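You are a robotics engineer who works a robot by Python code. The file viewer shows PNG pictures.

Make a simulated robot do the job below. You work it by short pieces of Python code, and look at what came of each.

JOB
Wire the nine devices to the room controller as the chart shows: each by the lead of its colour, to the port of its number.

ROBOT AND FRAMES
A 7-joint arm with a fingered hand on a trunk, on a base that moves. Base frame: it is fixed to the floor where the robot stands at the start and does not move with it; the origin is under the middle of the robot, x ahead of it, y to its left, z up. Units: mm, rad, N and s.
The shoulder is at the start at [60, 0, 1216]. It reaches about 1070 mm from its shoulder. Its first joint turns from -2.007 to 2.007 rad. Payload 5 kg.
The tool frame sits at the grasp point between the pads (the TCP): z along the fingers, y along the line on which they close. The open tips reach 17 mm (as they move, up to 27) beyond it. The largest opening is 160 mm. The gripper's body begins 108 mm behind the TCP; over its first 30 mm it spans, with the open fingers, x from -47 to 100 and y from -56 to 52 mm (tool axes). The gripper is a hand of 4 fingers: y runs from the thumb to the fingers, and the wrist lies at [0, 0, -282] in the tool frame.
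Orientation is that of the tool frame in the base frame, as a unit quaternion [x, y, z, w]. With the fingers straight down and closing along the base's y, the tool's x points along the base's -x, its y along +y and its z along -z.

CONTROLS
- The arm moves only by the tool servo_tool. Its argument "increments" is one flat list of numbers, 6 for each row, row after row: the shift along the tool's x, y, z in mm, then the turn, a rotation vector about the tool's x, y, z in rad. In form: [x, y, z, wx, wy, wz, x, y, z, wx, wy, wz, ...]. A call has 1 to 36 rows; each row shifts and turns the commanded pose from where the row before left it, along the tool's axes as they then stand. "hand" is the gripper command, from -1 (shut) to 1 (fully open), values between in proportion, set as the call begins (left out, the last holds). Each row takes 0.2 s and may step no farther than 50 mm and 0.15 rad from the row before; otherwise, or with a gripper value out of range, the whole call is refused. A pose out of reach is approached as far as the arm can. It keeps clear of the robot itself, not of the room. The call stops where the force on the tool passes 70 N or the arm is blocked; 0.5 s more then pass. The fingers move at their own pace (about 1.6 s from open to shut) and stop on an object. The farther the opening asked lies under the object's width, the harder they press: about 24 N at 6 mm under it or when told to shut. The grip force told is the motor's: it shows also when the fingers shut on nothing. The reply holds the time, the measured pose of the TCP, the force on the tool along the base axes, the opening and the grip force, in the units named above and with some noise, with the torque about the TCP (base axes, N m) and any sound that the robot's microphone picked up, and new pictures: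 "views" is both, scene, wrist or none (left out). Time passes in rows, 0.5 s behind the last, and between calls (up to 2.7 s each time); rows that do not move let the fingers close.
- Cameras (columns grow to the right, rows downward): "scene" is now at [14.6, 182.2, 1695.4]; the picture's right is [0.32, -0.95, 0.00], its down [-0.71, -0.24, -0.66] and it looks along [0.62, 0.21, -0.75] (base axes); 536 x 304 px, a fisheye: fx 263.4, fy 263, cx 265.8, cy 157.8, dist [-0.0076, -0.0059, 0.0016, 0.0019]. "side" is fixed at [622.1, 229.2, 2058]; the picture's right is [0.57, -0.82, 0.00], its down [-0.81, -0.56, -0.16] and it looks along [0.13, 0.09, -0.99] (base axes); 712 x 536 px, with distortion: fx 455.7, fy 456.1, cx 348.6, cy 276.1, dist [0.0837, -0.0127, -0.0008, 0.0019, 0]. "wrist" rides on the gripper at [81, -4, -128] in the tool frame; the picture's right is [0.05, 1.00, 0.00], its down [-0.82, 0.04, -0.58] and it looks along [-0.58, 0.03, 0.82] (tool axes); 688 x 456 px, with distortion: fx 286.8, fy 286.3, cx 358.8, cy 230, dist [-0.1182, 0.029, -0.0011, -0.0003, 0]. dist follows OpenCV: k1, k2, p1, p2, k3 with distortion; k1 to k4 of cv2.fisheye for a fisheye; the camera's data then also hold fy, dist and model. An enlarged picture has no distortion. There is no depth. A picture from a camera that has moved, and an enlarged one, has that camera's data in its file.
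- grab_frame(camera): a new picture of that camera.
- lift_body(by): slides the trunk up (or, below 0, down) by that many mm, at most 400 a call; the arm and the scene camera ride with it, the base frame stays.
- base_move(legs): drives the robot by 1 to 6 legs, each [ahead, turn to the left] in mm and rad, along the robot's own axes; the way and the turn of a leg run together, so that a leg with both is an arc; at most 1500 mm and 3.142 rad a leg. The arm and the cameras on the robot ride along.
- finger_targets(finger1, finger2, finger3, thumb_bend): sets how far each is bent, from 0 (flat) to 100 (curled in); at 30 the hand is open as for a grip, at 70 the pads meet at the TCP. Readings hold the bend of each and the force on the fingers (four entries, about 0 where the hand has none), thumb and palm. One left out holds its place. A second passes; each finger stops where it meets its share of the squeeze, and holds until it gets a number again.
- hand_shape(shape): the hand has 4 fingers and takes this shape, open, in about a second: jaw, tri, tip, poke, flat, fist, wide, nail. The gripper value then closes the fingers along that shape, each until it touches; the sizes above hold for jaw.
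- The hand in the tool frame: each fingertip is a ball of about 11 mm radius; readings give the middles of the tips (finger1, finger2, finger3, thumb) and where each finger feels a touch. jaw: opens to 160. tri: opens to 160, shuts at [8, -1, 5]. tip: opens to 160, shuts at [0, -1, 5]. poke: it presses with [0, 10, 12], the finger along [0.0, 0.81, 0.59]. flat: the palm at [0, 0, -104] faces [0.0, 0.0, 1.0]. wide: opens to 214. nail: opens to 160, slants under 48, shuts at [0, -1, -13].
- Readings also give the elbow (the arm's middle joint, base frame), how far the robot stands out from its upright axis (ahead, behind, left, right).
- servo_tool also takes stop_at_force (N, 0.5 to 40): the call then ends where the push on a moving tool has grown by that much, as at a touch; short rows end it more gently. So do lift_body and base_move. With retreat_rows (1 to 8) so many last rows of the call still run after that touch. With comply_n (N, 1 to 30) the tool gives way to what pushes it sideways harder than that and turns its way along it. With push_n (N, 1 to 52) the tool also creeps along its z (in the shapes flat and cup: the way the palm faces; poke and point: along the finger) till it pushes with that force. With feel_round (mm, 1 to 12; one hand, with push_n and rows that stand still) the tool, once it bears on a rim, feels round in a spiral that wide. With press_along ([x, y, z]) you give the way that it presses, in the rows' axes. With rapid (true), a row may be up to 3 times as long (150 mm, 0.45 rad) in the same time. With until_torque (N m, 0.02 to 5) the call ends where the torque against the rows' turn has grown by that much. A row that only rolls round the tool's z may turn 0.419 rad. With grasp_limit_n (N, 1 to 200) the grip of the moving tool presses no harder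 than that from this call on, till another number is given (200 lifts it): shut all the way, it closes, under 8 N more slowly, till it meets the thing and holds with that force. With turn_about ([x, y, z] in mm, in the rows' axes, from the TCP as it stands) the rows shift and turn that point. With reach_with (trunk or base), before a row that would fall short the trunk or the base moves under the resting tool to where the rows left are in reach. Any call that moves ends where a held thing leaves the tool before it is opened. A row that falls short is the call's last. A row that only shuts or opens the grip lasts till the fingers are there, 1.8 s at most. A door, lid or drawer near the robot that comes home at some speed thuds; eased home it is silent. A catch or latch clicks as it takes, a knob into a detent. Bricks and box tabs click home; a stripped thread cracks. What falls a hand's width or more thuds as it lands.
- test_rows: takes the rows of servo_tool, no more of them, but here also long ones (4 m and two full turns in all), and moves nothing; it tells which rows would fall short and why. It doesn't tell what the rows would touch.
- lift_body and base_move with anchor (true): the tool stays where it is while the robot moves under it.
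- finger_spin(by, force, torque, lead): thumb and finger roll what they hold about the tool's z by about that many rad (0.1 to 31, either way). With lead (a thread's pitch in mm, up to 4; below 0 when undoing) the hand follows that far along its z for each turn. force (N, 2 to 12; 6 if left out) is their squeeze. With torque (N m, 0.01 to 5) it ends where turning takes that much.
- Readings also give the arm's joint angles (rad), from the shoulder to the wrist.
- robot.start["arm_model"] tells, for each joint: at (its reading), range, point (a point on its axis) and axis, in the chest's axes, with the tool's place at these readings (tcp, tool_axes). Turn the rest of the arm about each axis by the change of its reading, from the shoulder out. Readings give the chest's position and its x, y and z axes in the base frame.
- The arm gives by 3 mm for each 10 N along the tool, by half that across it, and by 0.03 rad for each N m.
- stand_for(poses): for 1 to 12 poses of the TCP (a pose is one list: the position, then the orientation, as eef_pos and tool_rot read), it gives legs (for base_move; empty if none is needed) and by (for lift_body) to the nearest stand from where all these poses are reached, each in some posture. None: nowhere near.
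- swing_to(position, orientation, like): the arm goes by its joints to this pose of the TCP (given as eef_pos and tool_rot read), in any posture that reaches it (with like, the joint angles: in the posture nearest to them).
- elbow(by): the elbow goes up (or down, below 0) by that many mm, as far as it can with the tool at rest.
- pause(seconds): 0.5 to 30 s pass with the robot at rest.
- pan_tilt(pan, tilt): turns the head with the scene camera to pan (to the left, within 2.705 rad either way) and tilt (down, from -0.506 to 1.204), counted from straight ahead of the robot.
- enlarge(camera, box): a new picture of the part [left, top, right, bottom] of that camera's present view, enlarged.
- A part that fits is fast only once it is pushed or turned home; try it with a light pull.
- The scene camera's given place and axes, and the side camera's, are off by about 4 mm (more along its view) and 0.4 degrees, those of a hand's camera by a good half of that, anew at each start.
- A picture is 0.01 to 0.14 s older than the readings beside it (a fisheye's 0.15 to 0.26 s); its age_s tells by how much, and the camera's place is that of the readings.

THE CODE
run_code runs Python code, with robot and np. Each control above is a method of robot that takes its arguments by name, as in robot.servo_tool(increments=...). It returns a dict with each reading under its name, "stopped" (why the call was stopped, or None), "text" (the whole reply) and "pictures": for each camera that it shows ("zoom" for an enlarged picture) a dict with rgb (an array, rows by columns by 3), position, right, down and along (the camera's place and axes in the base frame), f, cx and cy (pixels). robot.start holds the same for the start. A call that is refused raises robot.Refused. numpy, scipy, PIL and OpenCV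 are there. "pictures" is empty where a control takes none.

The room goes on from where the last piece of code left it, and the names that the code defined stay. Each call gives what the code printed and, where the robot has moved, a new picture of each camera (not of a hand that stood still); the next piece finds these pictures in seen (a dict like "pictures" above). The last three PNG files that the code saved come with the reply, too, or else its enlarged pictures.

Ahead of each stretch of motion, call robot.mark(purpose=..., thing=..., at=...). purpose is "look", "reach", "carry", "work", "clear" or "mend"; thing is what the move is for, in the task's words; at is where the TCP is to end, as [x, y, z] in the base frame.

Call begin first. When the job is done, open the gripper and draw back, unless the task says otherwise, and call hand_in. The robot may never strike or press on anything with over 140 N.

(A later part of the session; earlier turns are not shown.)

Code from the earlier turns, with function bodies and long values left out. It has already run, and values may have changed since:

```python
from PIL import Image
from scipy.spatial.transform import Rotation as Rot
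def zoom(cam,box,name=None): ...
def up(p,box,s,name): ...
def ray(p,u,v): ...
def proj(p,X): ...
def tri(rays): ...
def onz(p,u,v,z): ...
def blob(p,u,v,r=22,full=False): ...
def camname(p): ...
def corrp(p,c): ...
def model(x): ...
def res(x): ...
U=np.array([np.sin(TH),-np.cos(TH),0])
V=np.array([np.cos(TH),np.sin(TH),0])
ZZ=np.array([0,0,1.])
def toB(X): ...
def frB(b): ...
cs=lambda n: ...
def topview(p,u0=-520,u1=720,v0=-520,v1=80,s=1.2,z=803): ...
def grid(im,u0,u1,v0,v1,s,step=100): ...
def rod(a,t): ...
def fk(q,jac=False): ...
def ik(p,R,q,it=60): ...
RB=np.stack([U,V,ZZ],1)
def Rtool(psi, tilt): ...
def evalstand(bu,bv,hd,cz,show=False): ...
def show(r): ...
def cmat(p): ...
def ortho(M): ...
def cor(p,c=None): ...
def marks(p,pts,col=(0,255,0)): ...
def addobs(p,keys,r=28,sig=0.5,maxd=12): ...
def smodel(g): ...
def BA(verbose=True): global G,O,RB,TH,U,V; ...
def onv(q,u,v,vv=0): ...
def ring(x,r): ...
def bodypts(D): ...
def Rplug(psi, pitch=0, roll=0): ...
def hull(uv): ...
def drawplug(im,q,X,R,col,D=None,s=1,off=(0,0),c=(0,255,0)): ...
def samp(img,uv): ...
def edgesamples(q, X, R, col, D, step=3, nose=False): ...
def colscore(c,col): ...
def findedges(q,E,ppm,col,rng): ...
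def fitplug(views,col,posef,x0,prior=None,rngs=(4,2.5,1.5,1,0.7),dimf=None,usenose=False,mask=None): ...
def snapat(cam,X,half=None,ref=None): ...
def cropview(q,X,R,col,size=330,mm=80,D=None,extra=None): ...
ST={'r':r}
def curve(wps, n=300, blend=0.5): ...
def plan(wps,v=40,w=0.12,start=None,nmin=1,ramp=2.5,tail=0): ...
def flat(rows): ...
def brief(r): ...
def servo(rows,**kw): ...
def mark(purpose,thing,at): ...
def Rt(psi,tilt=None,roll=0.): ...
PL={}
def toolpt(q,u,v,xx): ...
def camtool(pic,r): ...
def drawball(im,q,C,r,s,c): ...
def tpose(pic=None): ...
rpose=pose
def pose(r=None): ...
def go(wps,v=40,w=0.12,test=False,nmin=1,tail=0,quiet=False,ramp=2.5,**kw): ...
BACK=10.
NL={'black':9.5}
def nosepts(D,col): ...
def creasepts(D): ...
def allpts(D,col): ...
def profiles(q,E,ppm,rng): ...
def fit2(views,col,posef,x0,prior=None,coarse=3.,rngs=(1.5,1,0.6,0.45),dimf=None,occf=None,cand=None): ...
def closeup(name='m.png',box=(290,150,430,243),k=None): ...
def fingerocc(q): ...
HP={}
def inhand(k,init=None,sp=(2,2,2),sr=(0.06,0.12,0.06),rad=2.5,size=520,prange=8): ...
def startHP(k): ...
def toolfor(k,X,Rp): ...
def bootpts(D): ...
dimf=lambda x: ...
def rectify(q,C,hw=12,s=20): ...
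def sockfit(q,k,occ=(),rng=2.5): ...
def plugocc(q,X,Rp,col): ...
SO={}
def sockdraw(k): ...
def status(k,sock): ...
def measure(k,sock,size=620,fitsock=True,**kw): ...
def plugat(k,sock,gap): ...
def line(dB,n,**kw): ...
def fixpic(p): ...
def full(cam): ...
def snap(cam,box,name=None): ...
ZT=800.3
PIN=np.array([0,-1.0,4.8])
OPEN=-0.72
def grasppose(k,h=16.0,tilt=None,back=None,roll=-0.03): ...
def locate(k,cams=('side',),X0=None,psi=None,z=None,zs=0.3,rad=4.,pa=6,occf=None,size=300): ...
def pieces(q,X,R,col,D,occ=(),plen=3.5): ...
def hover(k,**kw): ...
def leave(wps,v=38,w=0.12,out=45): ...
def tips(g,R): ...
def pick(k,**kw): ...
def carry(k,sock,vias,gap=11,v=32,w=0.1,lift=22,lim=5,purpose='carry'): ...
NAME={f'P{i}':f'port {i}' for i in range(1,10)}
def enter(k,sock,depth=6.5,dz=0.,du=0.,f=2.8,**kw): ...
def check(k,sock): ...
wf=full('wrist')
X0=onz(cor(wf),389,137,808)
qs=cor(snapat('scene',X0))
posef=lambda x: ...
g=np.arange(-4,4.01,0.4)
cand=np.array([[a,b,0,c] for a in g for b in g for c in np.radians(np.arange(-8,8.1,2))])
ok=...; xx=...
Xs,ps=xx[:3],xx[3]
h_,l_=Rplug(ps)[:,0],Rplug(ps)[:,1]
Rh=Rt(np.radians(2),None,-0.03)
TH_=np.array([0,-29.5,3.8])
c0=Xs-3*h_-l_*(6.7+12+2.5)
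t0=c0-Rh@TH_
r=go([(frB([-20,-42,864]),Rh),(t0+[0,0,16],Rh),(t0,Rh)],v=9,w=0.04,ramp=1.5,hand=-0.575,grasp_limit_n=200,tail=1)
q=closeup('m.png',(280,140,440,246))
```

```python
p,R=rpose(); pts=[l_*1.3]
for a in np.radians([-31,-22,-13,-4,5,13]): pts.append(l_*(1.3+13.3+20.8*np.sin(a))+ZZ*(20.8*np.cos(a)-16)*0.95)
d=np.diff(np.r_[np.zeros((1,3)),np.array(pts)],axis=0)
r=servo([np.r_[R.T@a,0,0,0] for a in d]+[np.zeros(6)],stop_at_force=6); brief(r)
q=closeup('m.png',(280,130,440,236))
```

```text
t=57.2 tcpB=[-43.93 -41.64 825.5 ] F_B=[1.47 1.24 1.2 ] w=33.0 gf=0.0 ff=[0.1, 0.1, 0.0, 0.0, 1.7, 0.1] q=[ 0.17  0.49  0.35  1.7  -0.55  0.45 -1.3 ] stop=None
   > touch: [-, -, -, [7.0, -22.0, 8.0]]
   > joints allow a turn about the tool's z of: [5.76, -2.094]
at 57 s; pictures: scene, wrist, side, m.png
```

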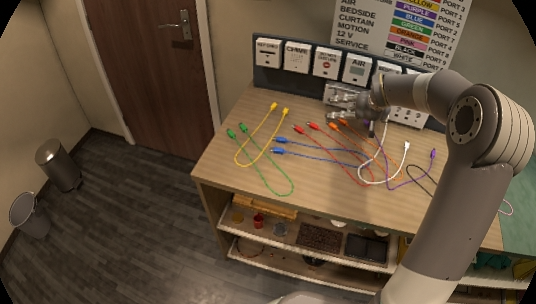

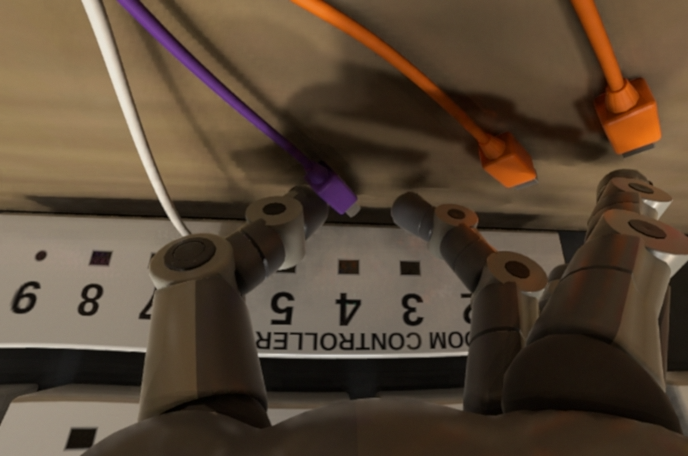

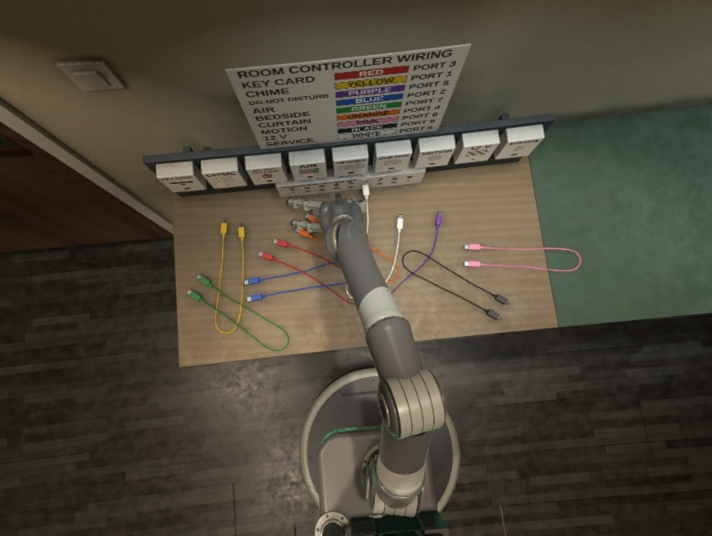

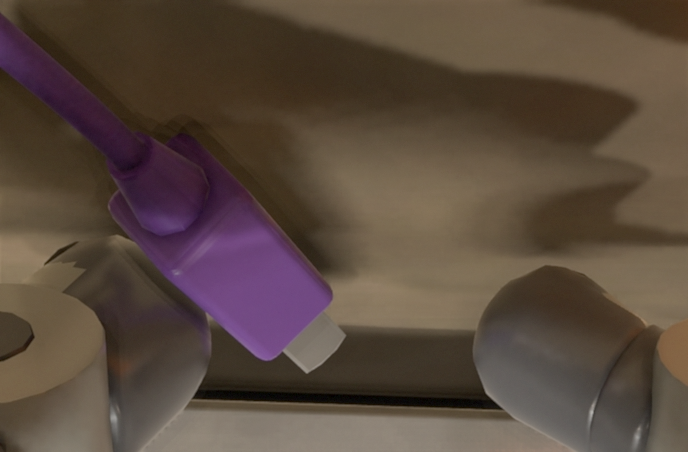

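```python
p,R=rpose()
r=servo([np.r_[R.T@(l_*3+ZZ*a),0,0,0] for a in(0.3,0,-0.3)]+[np.zeros(6)],stop_at_force=6); brief(r)
q=closeup('m.png',(280,130,440,236))
```

```text
t=58.3 tcpB=[-51.92 -44.89 827.1 ] F_B=[ 2.   -0.28  5.5 ] w=33.2 gf=0.0 ff=[0.0, 0.1, 0.1, 0.0, 5.1, 0.0] q=[ 0.14  0.48  0.34  1.7  -0.56  0.45 -1.27] stop=None
   > touch: [-, -, -, [6.7, -27.2, 11.4]]
   > joints allow a turn about the tool's z of: [5.76, -2.094]
at 59 s; pictures: scene, wrist, side, m.png
```

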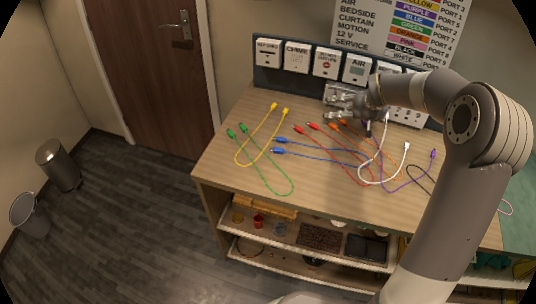

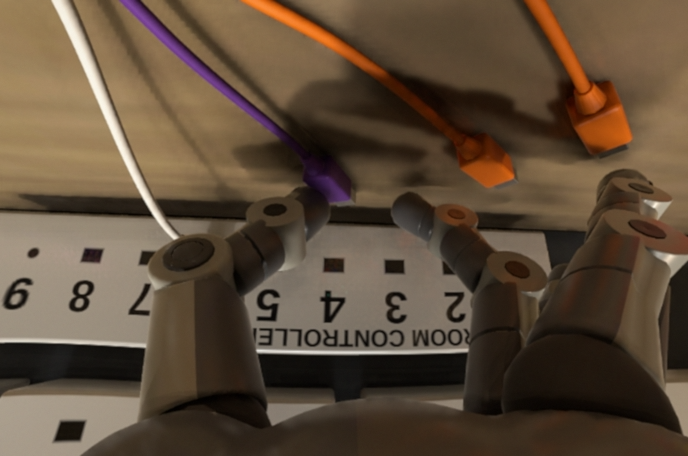

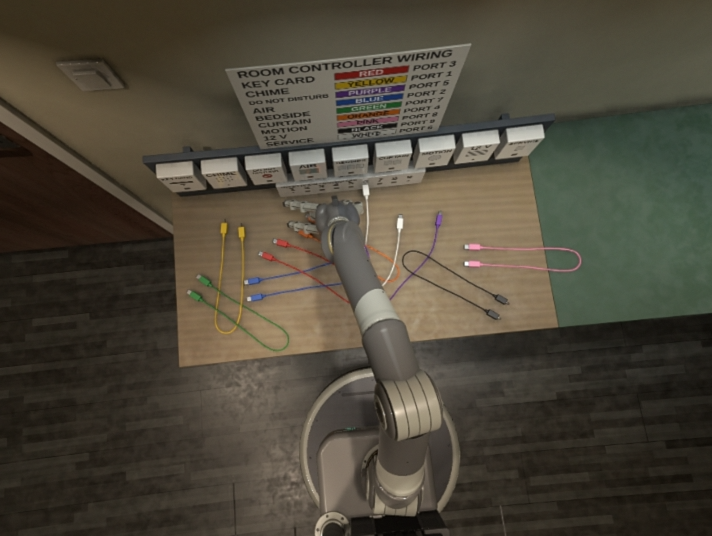

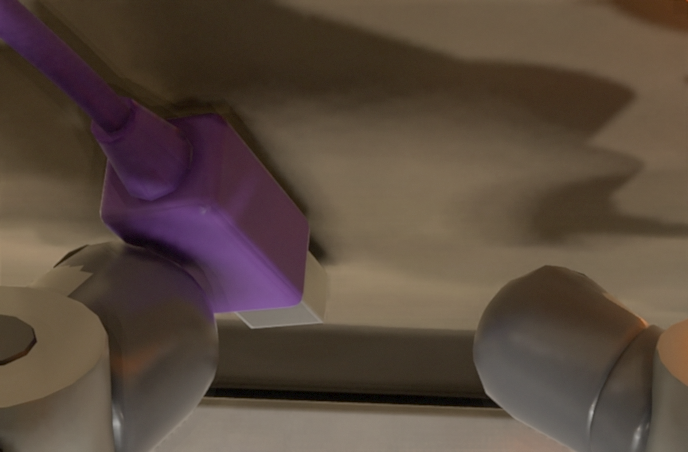

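```python
TILT=np.radians(34.5)
def grasppose(k,h=15.4,tilt=None,back=None,rho=0.05):
    X,psi=PL[k]; hd=Rplug(psi)[:,0]
    R=Rot.from_rotvec(-rho*hd).as_matrix()@Rt(psi,tilt,-0.065); c=X-(BACK if back is None else back)*hd; c[2]=ZT+h
    return c-R@PIN,R
def hover(k,**kw):
    g,R=grasppose(k,**kw); return g-R[:,2]*22+[0,0,6],R
PL['purple2']=(frB([-31,-42,807]),np.radians(21))
im1=locate('purple2',('wrist',),size=500,rad=5,pa=10,zs=0.5,occf=fingerocc)
g,R=grasppose('purple2'); print(tips(g,R), toB(g+R@[0,17,6.5]),toB(g+R@[0,-19,3.8]))
p,R0=rpose()
mark('mend','purple lead, plug for port 5',g)
r=go([(p+[0,0,13],R0),(g+[0,0,19],R)],v=7,w=0.07,ramp=1.2,hand=OPEN,tail=1)
im2=locate('purple2',('wrist',),size=500,rad=3,pa=6,zs=0.5)
Image.fromarray(np.hstack([im1,im2])).save('m.png')
```

```text
purple2 [-34.43 -44.37 806.93] 24.6 moved [-3.43 -2.37 -0.07] ok 0.6
{'f1': array([-126.14, -142.05,  815.51]), 'f3': array([-148.31,  -97.82,  849.45]), 'cam': array([  34.82, -184.46,  852.15])} [-46.77 -60.71 814.36] [-13.93 -45.86 816.46]
t=61.0 tcpB=[-31.58 -55.94 835.4 ] F_B=[-0.69 -0.33  0.2 ] w=21.7 gf=0.0 ff=[0.1, 0.0, 0.0, 0.1, 0.0, 0.0] q=[ 0.62  0.6   0.8   1.66 -0.42  0.59 -2.03] stop=None
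   > joints allow a turn about the tool's z of: [6.283, -1.396]
   err [-1.59  0.57 -3.28] [-4.97  5.17  3.05] rows 10 eef-cam [-0.08 -0.18  0.02]
purple2 [-39.14 -42.88 806.35] 27.6 moved [-4.71  1.49 -0.58] ok 0.93
at 61 s; pictures: scene, wrist, side, m.png
```

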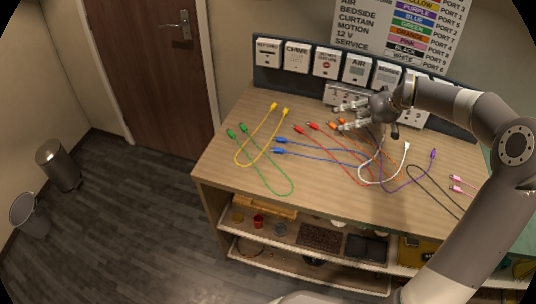

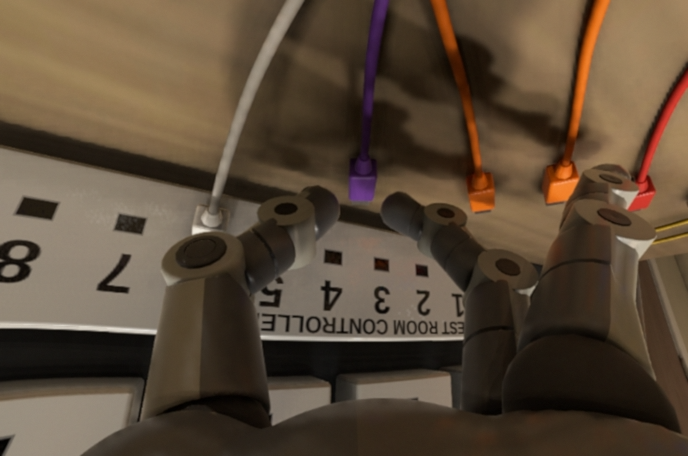

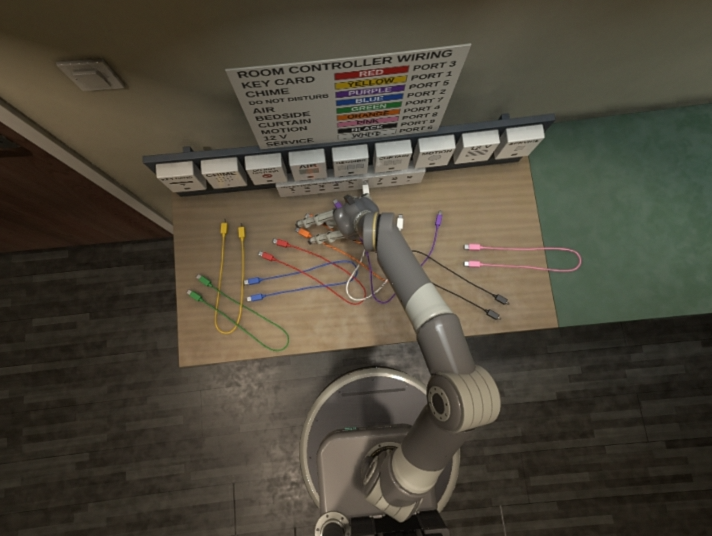

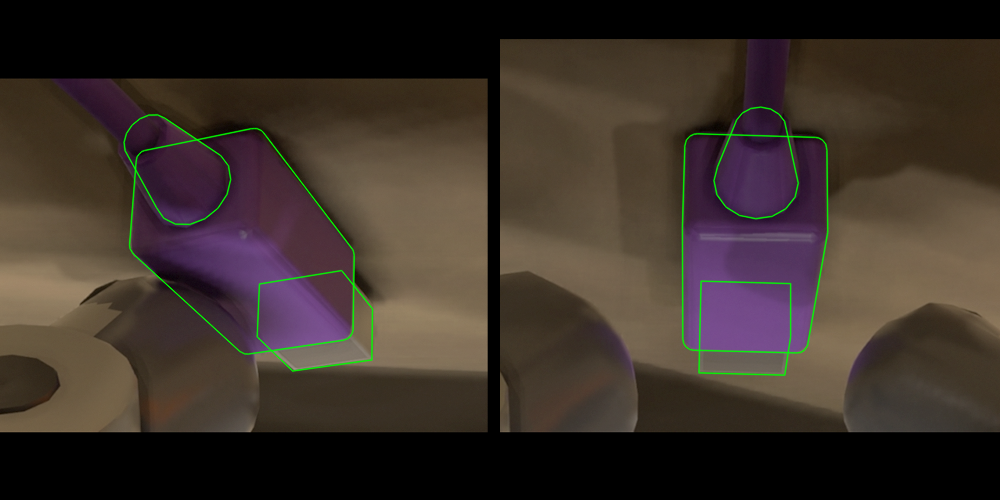

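```python
def grip_report(r):
    t=r.get('touch'); 
    import re
    m=re.search(r'touch: (.*)',r['text'])
    if not m: print('   no touch'); return
    T=eval(m.group(1).replace('-,','None,').replace('-]','None]')); R=rpose(r)[1]; out=[]
    for i in(1,3):
        out.append(None if T[i] is None else round(float(-(R@(np.array(T[i])-r['fingertips'][i]))[2]),1))
    print('   contact below ball centres',out)
def pick(k,lim=14,press=1.5,**kw):
    g,R=grasppose(k,**kw)
    r=go([(g+[0,0,10],R),(g+[0,0,-press],R)],v=5,w=0.03,ramp=1.5,grasp_limit_n=lim,tail=1)
    if r['stopped'] or abs(r['contact_force'][2])>9: return
    return shut(k)
def shut(k):
    r=robot.finger_targets(finger2=76,thumb_bend=75); ST['r']=r; brief(r); print(r['fingertips'],r['bend']); grip_report(r)
    startHP(k); HP[k]=(HP[k][0]*[1,0,1]+[0,-1.5,0],HP[k][1])
    return inhand(k,sp=(1,2,1),sr=(0.02,0.01,0.04),prange=0)
im=pick('purple2')
if im is not None: Image.fromarray(im).save('m.png')
```

```text
t=62.5 tcpB=[-31.55 -54.38 820.1 ] F_B=[ 0.16 -0.27  1.5 ] w=22.0 gf=0.1 ff=[0.1, 0.0, 0.1, 0.0, 2.2, 0.0] q=[ 0.63  0.64  0.82  1.66 -0.43  0.57 -2.08] stop=None
   > touch: [-, -, -, [8.4, -25.3, 19.0]]
   > joints allow a turn about the tool's z of: [6.283, -1.222]
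   err [2.25 0.29 1.76] [-3.22  0.74 -0.91] rows 6 eef-cam [ 0.21 -0.08  0.17]
t=63.4 tcpB=[-31.4  -54.51 819.8 ] F_B=[1.47 0.32 3.4 ] w=126.1 gf=6.6 ff=[0.0, 4.7, 0.0, 0.1, 7.5, 0.1] q=[ 0.63  0.64  0.81  1.66 -0.43  0.56 -2.07] stop=None
   > mean force: [0.24, -0.5, 2.46]
   > touch: [-, [1.4, 8.3, 4.8], -, [3.5, -12.2, 10.6]]
[[30.6, 118.8, -9.5], [-0.3, 15.1, 3.3], [-30.6, 123.9, -14.8], [0.5, -18.2, 4.0]] [5.0, 68.0, 1.0, 67.0]
   contact below ball centres [2.2, 7.1]
purple2 in hand [-3.92 -0.68 17.91] d [-0.4   0.8   0.79] [ 1.1  -0.26 -0.71] ok 0.79 sd [0.74 0.28 0.32] [0.64 0.2  0.99] | B [-37.65 -42.46 807.13] yaw,pitch,roll [26.9   0.26  1.1 ]
at 63 s; pictures: scene, wrist, side, m.png
```

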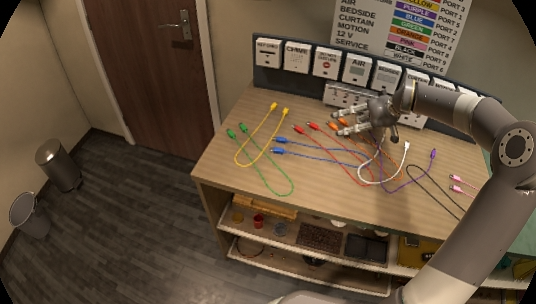

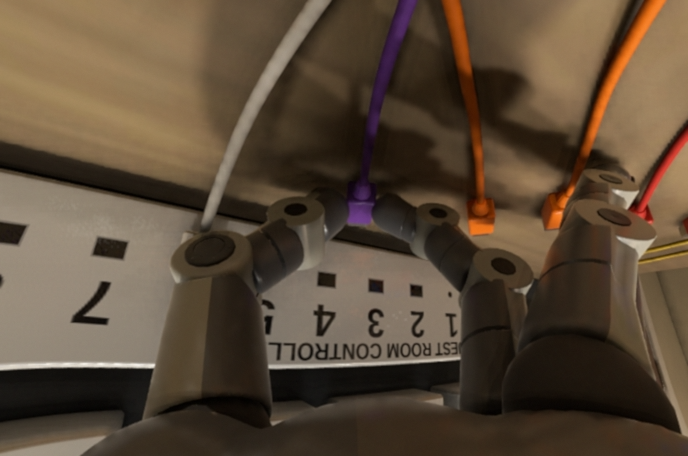

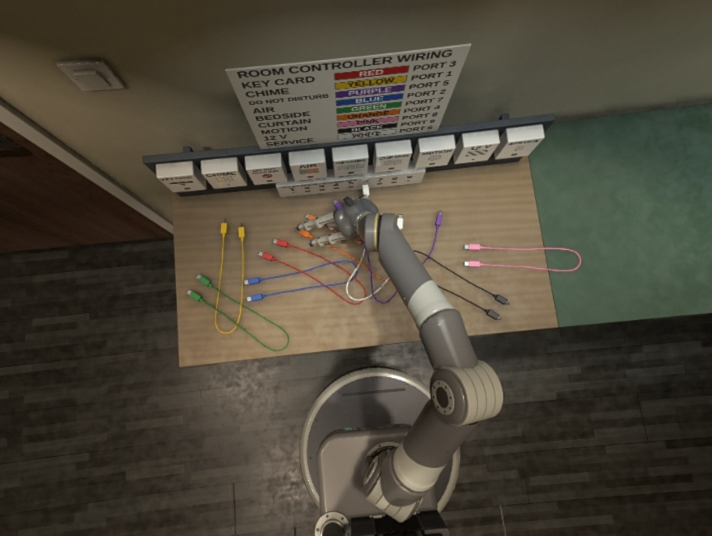

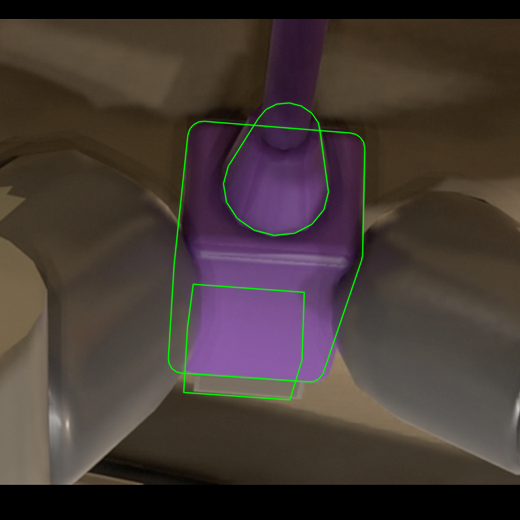

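```python
def carry(k,sock,vias,gap=12,v=32,w=0.1,lift=22,purpose='carry',liftd=(0,0)):
    p,R=tpose()
    wps=[(p+[0,0,lift]+liftd[0]*U+liftd[1]*V,R)]
    for b in vias: wps.append(toolfor(k,frB(b[:3]),Rplug(np.radians(b[3]))))
    SO.pop(sock,None)
    wps.append(toolfor(k,plugat(k,sock,gap)-[0,0,1.0],Rplug(0)))
    mark(purpose,f'{k[:-1]} lead to '+NAME[sock],toolfor(k,plugat(k,sock,-NL.get(k[:-1],14)),Rplug(0))[0])
    r=go(wps,v=v,w=w,tail=1,test=True)
    if r is None or r['stopped']: return
    print(r['fingertips']); grip_report(r)
    return measure(k,sock)
def save(im,name='m.png'):
    if im is not None: Image.fromarray(im).save(name)
save(carry('purple2','P5',[(-20,-58,850,12)],v=14,w=0.08,liftd=(2,-6)))
```

```text
t=65.8 tcpB=[ -1.68 -54.76 856.  ] F_B=[ 0.74 -0.37 -0.4 ] w=123.2 gf=4.5 ff=[0.1, 4.6, 0.1, 0.0, 4.6, 0.0] q=[ 0.3   0.44  0.44  1.7  -0.56  0.55 -1.42] stop=None
   > touch: [-, [0.3, 8.2, 5.9], -, [1.5, -7.7, 5.5]]
   > joints allow a turn about the tool's z of: [5.76, -1.92]
   err [-1.48 -0.38 -0.97] [-4.75 -4.01  4.49] rows 11 eef-cam [ 0.05 -0.06  0.14]
[[30.6, 115.9, -7.3], [-0.3, 15.1, 3.3], [-30.6, 123.9, -14.8], [0.5, -18.2, 4.0]]
   contact below ball centres [2.4, 2.0]
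purple2 in hand [-3.06 -0.25 16.58] d [-1.48  0.37  0.61] [ 0.96 -0.15  1.93] ok 0.95 sd [0.46 0.18 0.22] [0.48 0.18 0.74] | B [ -1.86 -42.92 843.8 ] yaw,pitch,roll [ 2.19 -0.12  0.74]
   socket offset [-0.45 -0.45] 0.76 0.61
   nose tip vs socket (u,v,z) [ -2.51 -13.94  -1.03]
at 66 s; pictures: scene, wrist, side, m.png
```

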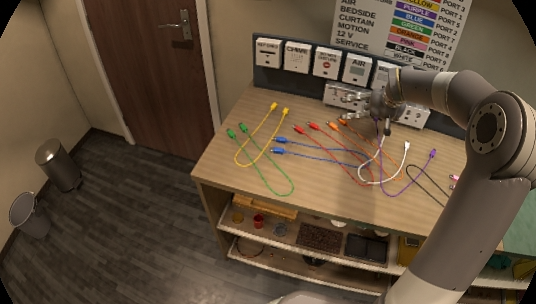

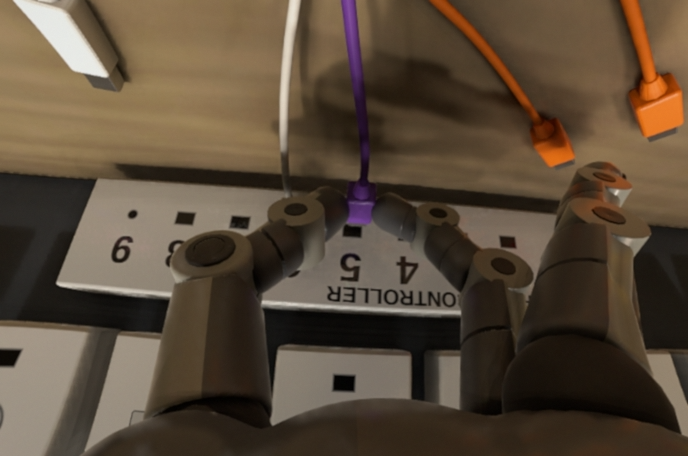

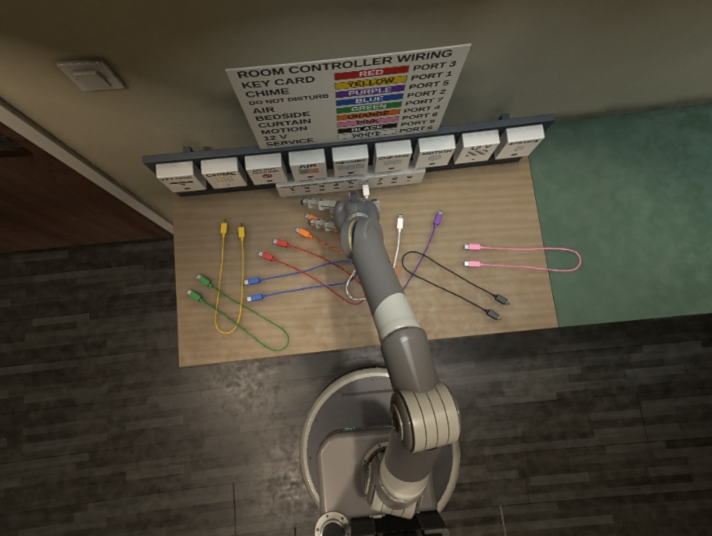

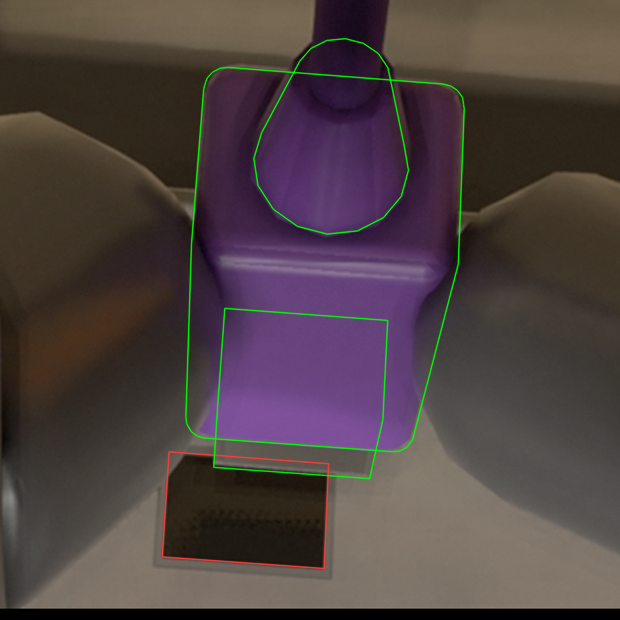

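```python
save(enter('purple2','P5',depth=8.5,f=4.5,grasp_limit_n=26)); grip_report(ST['r'])
```

```text
t=67.9 tcpB=[ -0.79 -33.15 859.2 ] F_B=[ 0.75 -2.64  0.4 ] w=120.4 gf=5.1 ff=[0.0, 5.2, 0.0, 0.0, 5.4, 0.0] q=[ 0.24  0.48  0.39  1.62 -0.61  0.59 -1.36] stop=None
   > touch: [-, [0.7, 8.0, 5.0], -, [0.8, -8.3, 6.2]]
   > joints allow a turn about the tool's z of: [5.76, -1.92]
   err [-0.05 -0.66  1.96] [3.3  5.15 0.27] rows 9 eef-cam [ 0.19 -0.18  0.44]
purple2 in hand [-3.22 -0.34 17.24] d [ 0.5  -0.1  -0.45] [ 0.37  0.03 -0.04] ok 0.77 sd [0.5  0.18 0.24] [0.49 0.21 0.71] | B [ -0.47 -20.62 846.32] yaw,pitch,roll [-0.03  0.16  0.66]
   nose tip vs socket (u,v,z) [-0.01  8.38  1.63]
   contact below ball centres [1.8, 2.2]
at 68 s; pictures: scene, wrist, side, m.png
```

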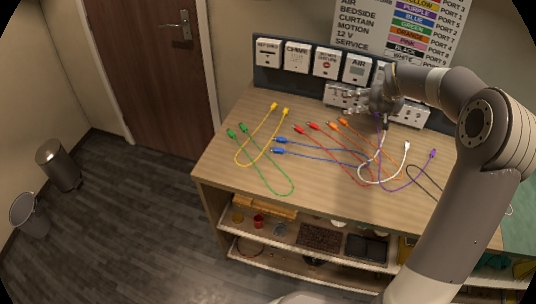

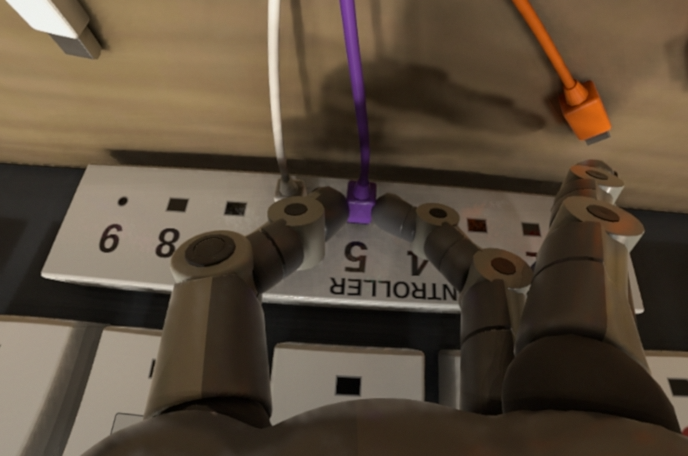

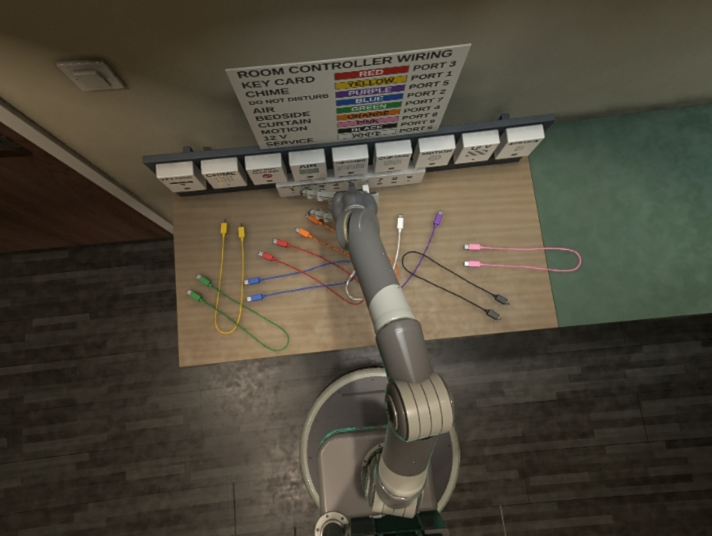

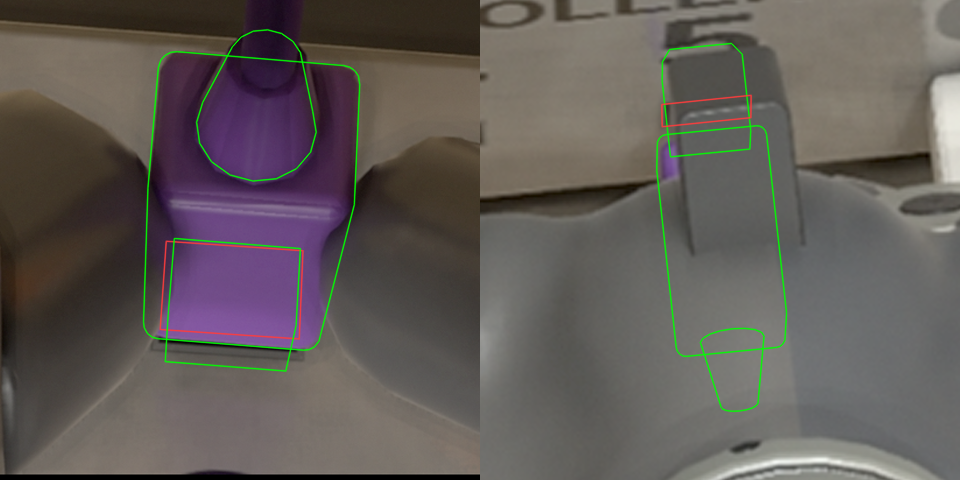

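```python
def firm():
    r=robot.finger_targets(finger1=0,finger2=76,finger3=0,thumb_bend=75); ST['r']=r; brief(r); grip_report(r); return r
def push(d=10,f=12,dz=-0.5,n=5):
    r=line([0,d,dz],n,stop_at_force=f); grip_report(r); return r
r=firm()
if r['finger forces'][1]>3: r=push(); save(check('purple2','P5'))
```

```text
t=68.7 tcpB=[  0.34 -33.07 858.3 ] F_B=[ 2.12 -2.9   0.6 ] w=121.8 gf=12.6 ff=[0.0, 11.4, 0.1, 0.0, 12.8, 0.0] q=[ 0.24  0.48  0.39  1.62 -0.61  0.59 -1.36] stop=None
   > mean force: [-1.96, -3.33, 0.64]
   > touch: [-, [1.0, 10.8, 6.0], -, [1.4, -4.5, 7.0]]
   contact below ball centres [1.2, 3.9]
t=70.0 tcpB=[  0.21 -27.13 857.1 ] F_B=[  2.17 -10.76   2.9 ] w=124.5 gf=14.0 ff=[0.0, 12.8, 0.0, 0.0, 15.5, 0.1] q=[ 0.24  0.5   0.39  1.59 -0.61  0.61 -1.37] stop=None
   > touch: [-, [1.4, 11.3, 5.7], -, [2.3, -5.1, 6.9]]
   > joints allow a turn about the tool's z of: [5.76, -1.92]
   > heard: snap
   contact below ball centres [1.2, 4.3]
purple2 in hand [-2.8   2.22 17.38] d [-0.3   2.54 -0.45] [-1.18 -0.68 -1.51] ok 0.68 sd [0.58 0.19 0.29] [0.56 0.27 0.69] | B [ -1.71 -15.09 844.47] yaw,pitch,roll [-1.79  0.63 -0.57]
   nose tip vs socket (u,v,z) [-0.35 13.89  0.02]
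at 70 s; pictures: scene, wrist, side, m.png
```

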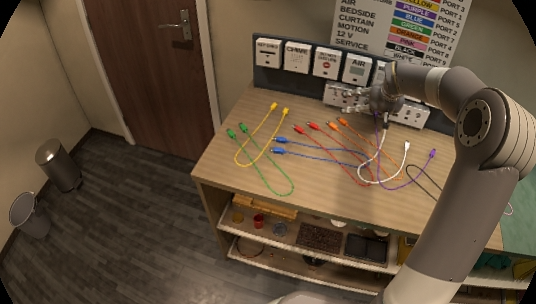

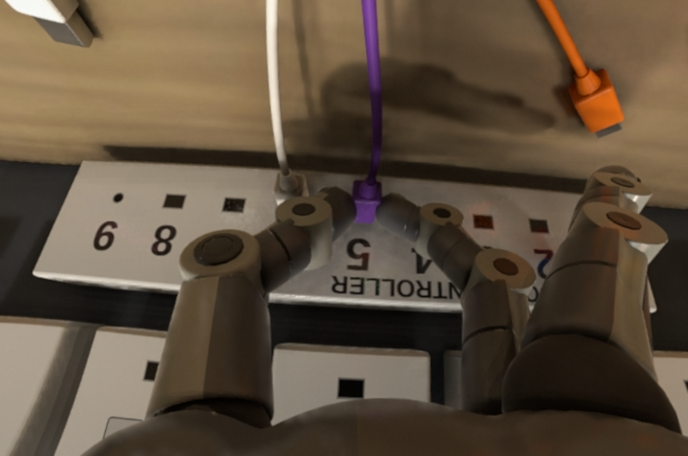

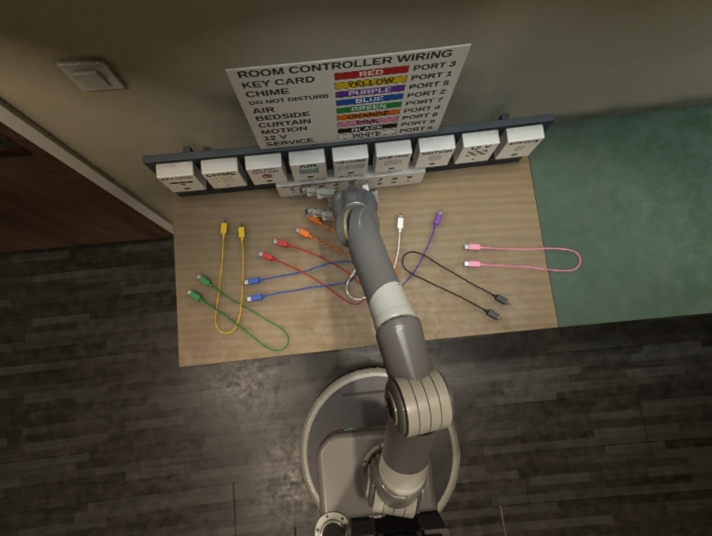

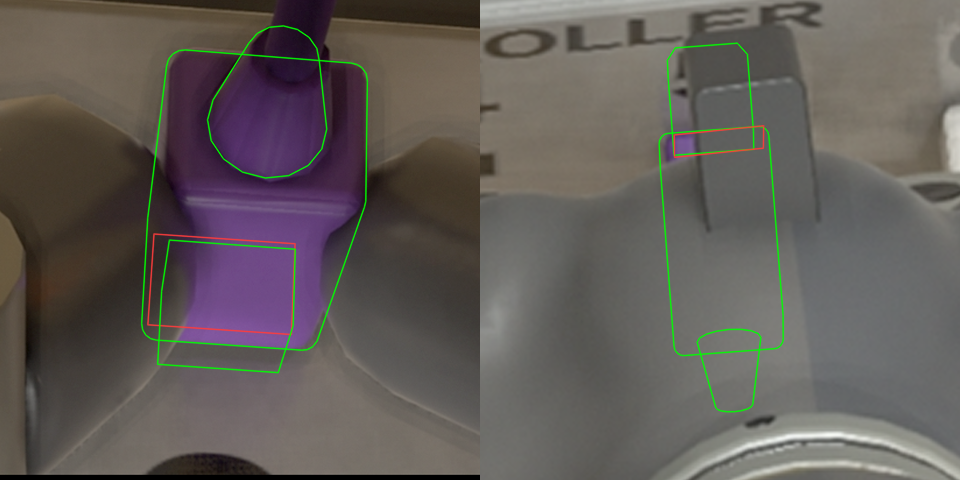

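```python
def pull(k,sock,want=3.5):
    p,R=rpose(); d=R.T@V; F=np.array(ST['r']['contact_force'])@V; s=(want-F)/2.3
    mark('work',f'{k[:-1]} lead in {NAME[sock]}, light pull',p-V*2)
    r=servo([np.r_[-d*s/3,0,0,0]]*3+[np.zeros(6)]*2); brief(r)
    f=np.array(r['mean force'])@V; mv=(rpose()[0]-p)@V; print('   PULL',round(f,1),'N, moved',round(mv,1)); return f>1.8 and mv>-2.5
DONE={'white1':'P6'}
im1=locate('orange1',('wrist',),rad=6,pa=8,zs=1)
if pull('purple2','P5'):
    DONE['purple2']='P5'
    h,R=hover('orange1'); print(tips(*grasppose('orange1')))
    mark('reach','orange lead, plug for port 4',grasppose('orange1')[0])
    _leave=leave
    def leave(wps,v=38,w=0.12,out=40):
        p,R=rpose(); a=p-R[:,2]*out+[0,0,5]
        rows=np.r_[np.zeros((1,6)),plan([(a,R)]+wps,v,w,start=(p,R),tail=1)]
        t=robot.test_rows(increments=flat(rows))
        if 'every row is in reach' not in t['text'] or len(rows)>36: print(len(rows),t['text']); return
        r=servo(rows,hand=OPEN,grasp_limit_n=200); brief(r); print('   err',RB.T@(rpose()[0]-wps[-1][0])); return r
    r=leave([(h+[0,0,35],R),(h,R)])
    im2=locate('orange1',('wrist',),size=500,rad=3,pa=4,zs=0.5); save(im2)
```

```text
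orange1 [-113.34  -71.17  805.99] 54.0 moved [ 0.89  0.94 -1.01] ok 0.77
t=71.0 tcpB=[  0.08 -28.34 856.8 ] F_B=[2.7  2.95 1.2 ] w=124.8 gf=12.6 ff=[0.0, 11.3, 0.0, 0.0, 13.4, 0.1] q=[ 0.23  0.49  0.39  1.61 -0.61  0.59 -1.36] stop=None
   > mean force: [3.62, -0.13, 1.02]
   > touch: [-, [2.3, 10.7, 5.8], -, [0.6, -4.3, 7.3]]
   > joints allow a turn about the tool's z of: [5.76, -1.92]
   PULL 2.6 N, moved -1.2
{'f1': array([-145.41, -201.26,  815.51]), 'f3': array([-186.41, -173.57,  849.45]), 'cam': array([  15.68, -159.35,  852.15])}
t=74.3 tcpB=[-92.76 -85.18 844.7 ] F_B=[ 0.39 -0.47 -0.2 ] w=21.9 gf=0.0 ff=[0.0, 0.0, 0.0, 0.0, 0.0, 0.0] q=[ 0.69  0.73  1.    1.57 -0.41  0.86 -2.63] stop=None
   > joints allow a turn about the tool's z of: [6.283, -0.698]
   err [0.41 1.09 0.9 ]
orange1 [-114.21  -69.52  806.32] 54.3 moved [-0.88  1.65  0.33] ok 0.79
at 74 s; pictures: scene, wrist, side, m.png
```

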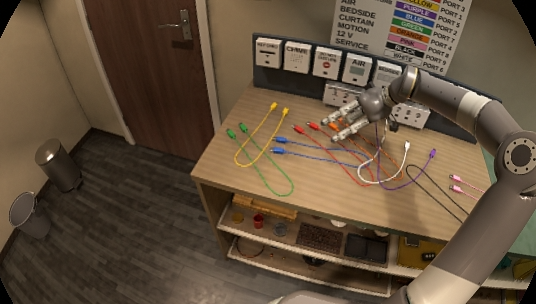

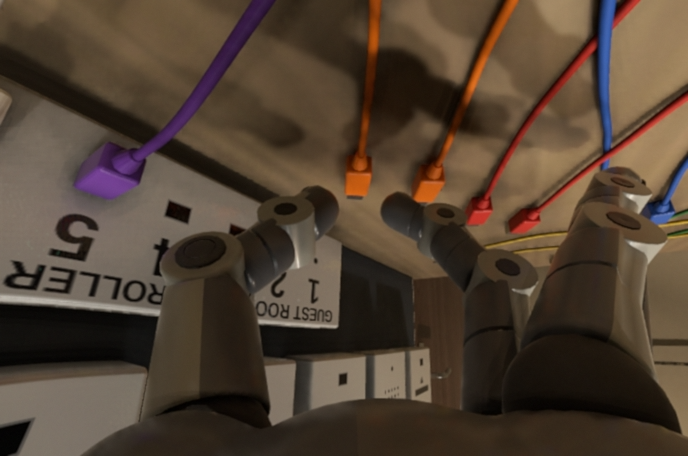

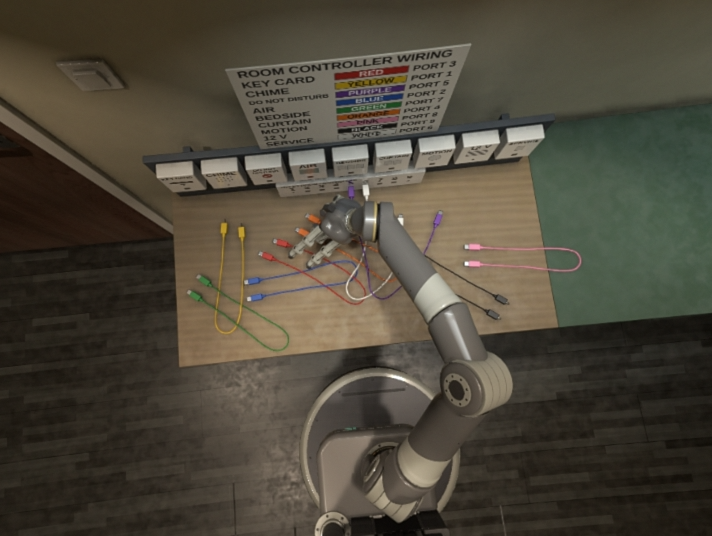

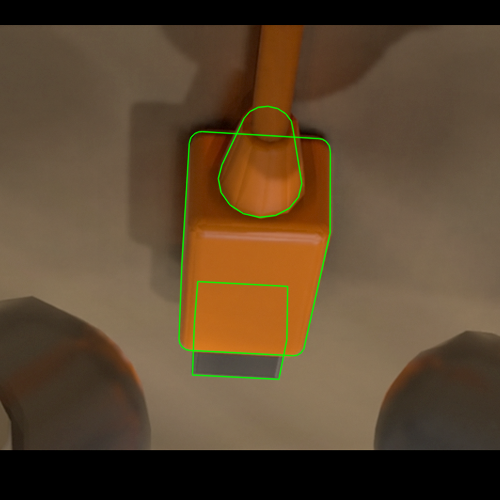

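```python
im1=pick('orange1',lim=16)
r=ST['r']
if im1 is not None and min(r['finger forces'][1],r['finger forces'][4])>3:
    im2=carry('orange1','P4',[(-70,-68,852,20)],v=20,w=0.1)
    if im2 is not None: save(im2)
```

```text
t=76.2 tcpB=[-105.65  -78.36  820.7 ] F_B=[ 0.02 -0.28  2.2 ] w=22.2 gf=0.2 ff=[0.1, 0.0, 0.0, 0.0, 2.9, 0.0] q=[ 0.64  0.77  0.97  1.57 -0.42  0.81 -2.6 ] stop=None
   > touch: [-, -, -, [7.9, -26.1, 19.2]]
   > joints allow a turn about the tool's z of: [6.283, -0.698]
   err [-1.71 -0.59  2.47] [-0.67  0.34 -3.12] rows 9 eef-cam [ 0.44 -0.08  0.07]
t=77.1 tcpB=[-106.03  -78.95  820.4 ] F_B=[0.18 1.43 3.9 ] w=129.6 gf=7.9 ff=[0.0, 6.5, 0.0, 0.1, 8.8, 0.0] q=[ 0.64  0.78  0.97  1.56 -0.42  0.81 -2.6 ] stop=None
   > mean force: [0.51, 0.21, 3.03]
   > touch: [-, [0.6, 8.2, 5.5], -, [1.9, -10.2, 6.5]]
[[30.2, 121.2, -12.2], [0.3, 16.3, 3.3], [-29.7, 124.8, -15.4], [0.0, -18.4, 3.1]] [3.0, 68.0, 1.0, 66.0]
   contact below ball centres [2.0, 3.8]
orange1 in hand [-2.47 -0.97 16.73] d [-0.19  0.52  1.51] [-0.96 -0.22  0.29] ok 0.84 sd [0.71 0.1  0.32] [0.5  0.21 0.23] | B [-115.33  -71.49  807.84] yaw,pitch,roll [54.57  0.22 -0.96]
t=80.3 tcpB=[-38.65 -53.24 854.  ] F_B=[-0.14 -0.01 -0.2 ] w=129.7 gf=5.9 ff=[0.0, 5.9, 0.0, 0.0, 6.1, 0.0] q=[ 0.17  0.44  0.36  1.69 -0.51  0.53 -1.35] stop=None
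   > touch: [-, [0.8, 7.5, 6.2], -, [1.2, -7.5, 4.5]]
   > joints allow a turn about the tool's z of: [5.76, -1.92]
   err [ 1.34 -0.57 -2.67] [1.56 1.9  4.46] rows 14 eef-cam [ 0.42 -0.22 -0.02]
[[29.9, 122.8, -12.6], [0.3, 16.3, 3.3], [-29.7, 124.8, -15.4], [0.0, -18.4, 3.1]]
   contact below ball centres [2.9, 1.6]
orange1 in hand [-2.45 -0.83 17.43] d [ 0.37  0.16 -0.59] [-0.83 -1.2   0.12] ok 0.73 sd [0.47 0.06 0.22] [0.42 0.22 0.26] | B [-38.9  -41.18 840.99] yaw,pitch,roll [ 0.38  1.28 -0.73]
   socket offset [ 1.  -0.3] 0.75 0.94
   nose tip vs socket (u,v,z) [ -0.1  -12.19  -3.29]
at 80 s; pictures: scene, wrist, side, m.png
```

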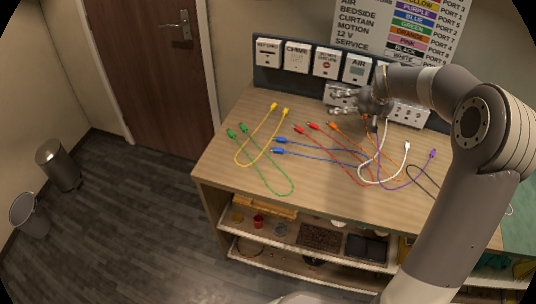

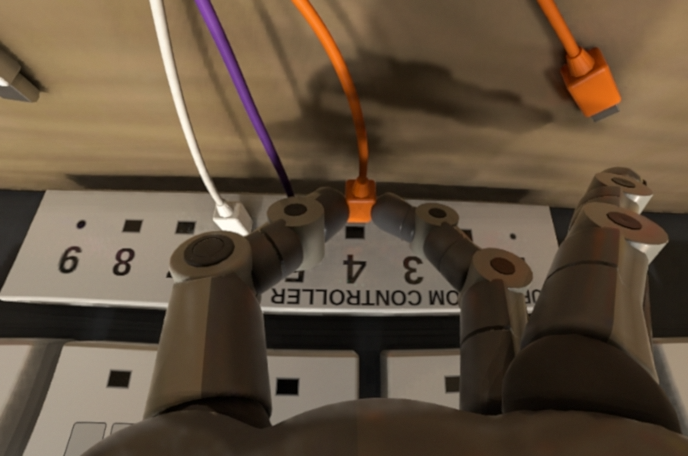

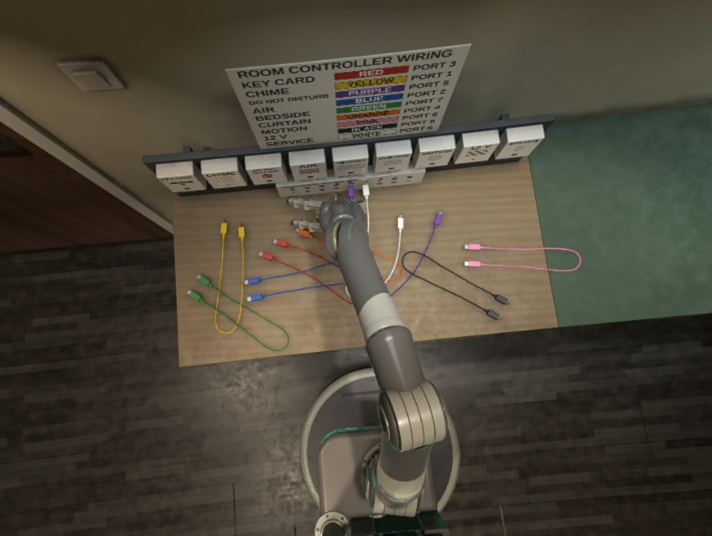

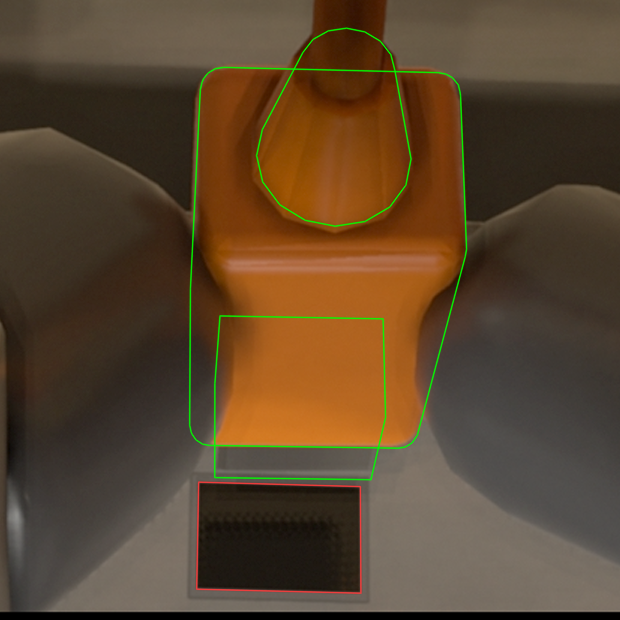

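```python
im=enter('orange1','P4',depth=8.5,f=5); grip_report(ST['r'])
d=status('orange1','P4')
if d[1]>5.5 and not ST['r']['stopped']:
    r=push(d=9.5,f=6.5,dz=-0.3); im=check('orange1','P4')
save(im)
```

```text
t=82.3 tcpB=[-39.23 -33.79 859.8 ] F_B=[ 0.61 -3.71  0.9 ] w=129.8 gf=6.6 ff=[0.0, 6.6, 0.0, 0.0, 6.7, 0.0] q=[ 0.17  0.49  0.36  1.59 -0.51  0.61 -1.4 ] stop=None
   > touch: [-, [0.7, 8.0, 5.8], -, [0.9, -7.9, 5.2]]
   > joints allow a turn about the tool's z of: [5.76, -1.92]
   err [-0.11 -1.59  1.34] [ 1.75 -5.95 -2.91] rows 9 eef-cam [-0.05 -0.15  0.24]
orange1 in hand [-1.78 -0.57 17.06] d [-0.77  0.25 -0.05] [-0.02  1.96  1.4 ] ok 0.74 sd [0.44 0.09 0.22] [0.37 0.2  0.43] | B [-39.25 -22.83 846.23] yaw,pitch,roll [ 1.22 -1.87 -0.34]
   nose tip vs socket (u,v,z) [-0.87  6.15  0.36]
   contact below ball centres [2.6, 1.9]
   nose tip vs socket (u,v,z) [-0.87  6.15  0.36]
t=83.9 tcpB=[-40.58 -27.72 857.8 ] F_B=[-0.29 -0.94 -0.4 ] w=129.8 gf=6.1 ff=[0.0, 6.2, 0.1, 0.0, 6.4, 0.0] q=[ 0.17  0.5   0.36  1.57 -0.52  0.62 -1.4 ] stop=stopped in row 5: the force on the tool changed by as much as was asked; the commanded pose now lies on the row's line, as far along as the tool got
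   > touch: [-, [1.3, 8.1, 7.3], -, [1.2, -8.2, 6.0]]
   > joints allow a turn about the tool's z of: [5.585, -1.92]
   > stopped in row 5: the force on the tool changed by as much as was asked; the commanded pose now lies on the row's line, as far along as the tool got
   contact below ball centres [4.2, 2.7]
orange1 in hand [-1.17 -0.55 16.69] d [-0.71  0.01 -0.05] [ 0.04 -2.79  0.36] ok 0.74 sd [0.45 0.08 0.21] [0.37 0.22 0.43] | B [-40.8  -17.42 844.39] yaw,pitch,roll [ 1.56  0.9  -0.15]
   nose tip vs socket (u,v,z) [-2.59 11.57 -0.08]
at 84 s; pictures: scene, wrist, side, m.png
```

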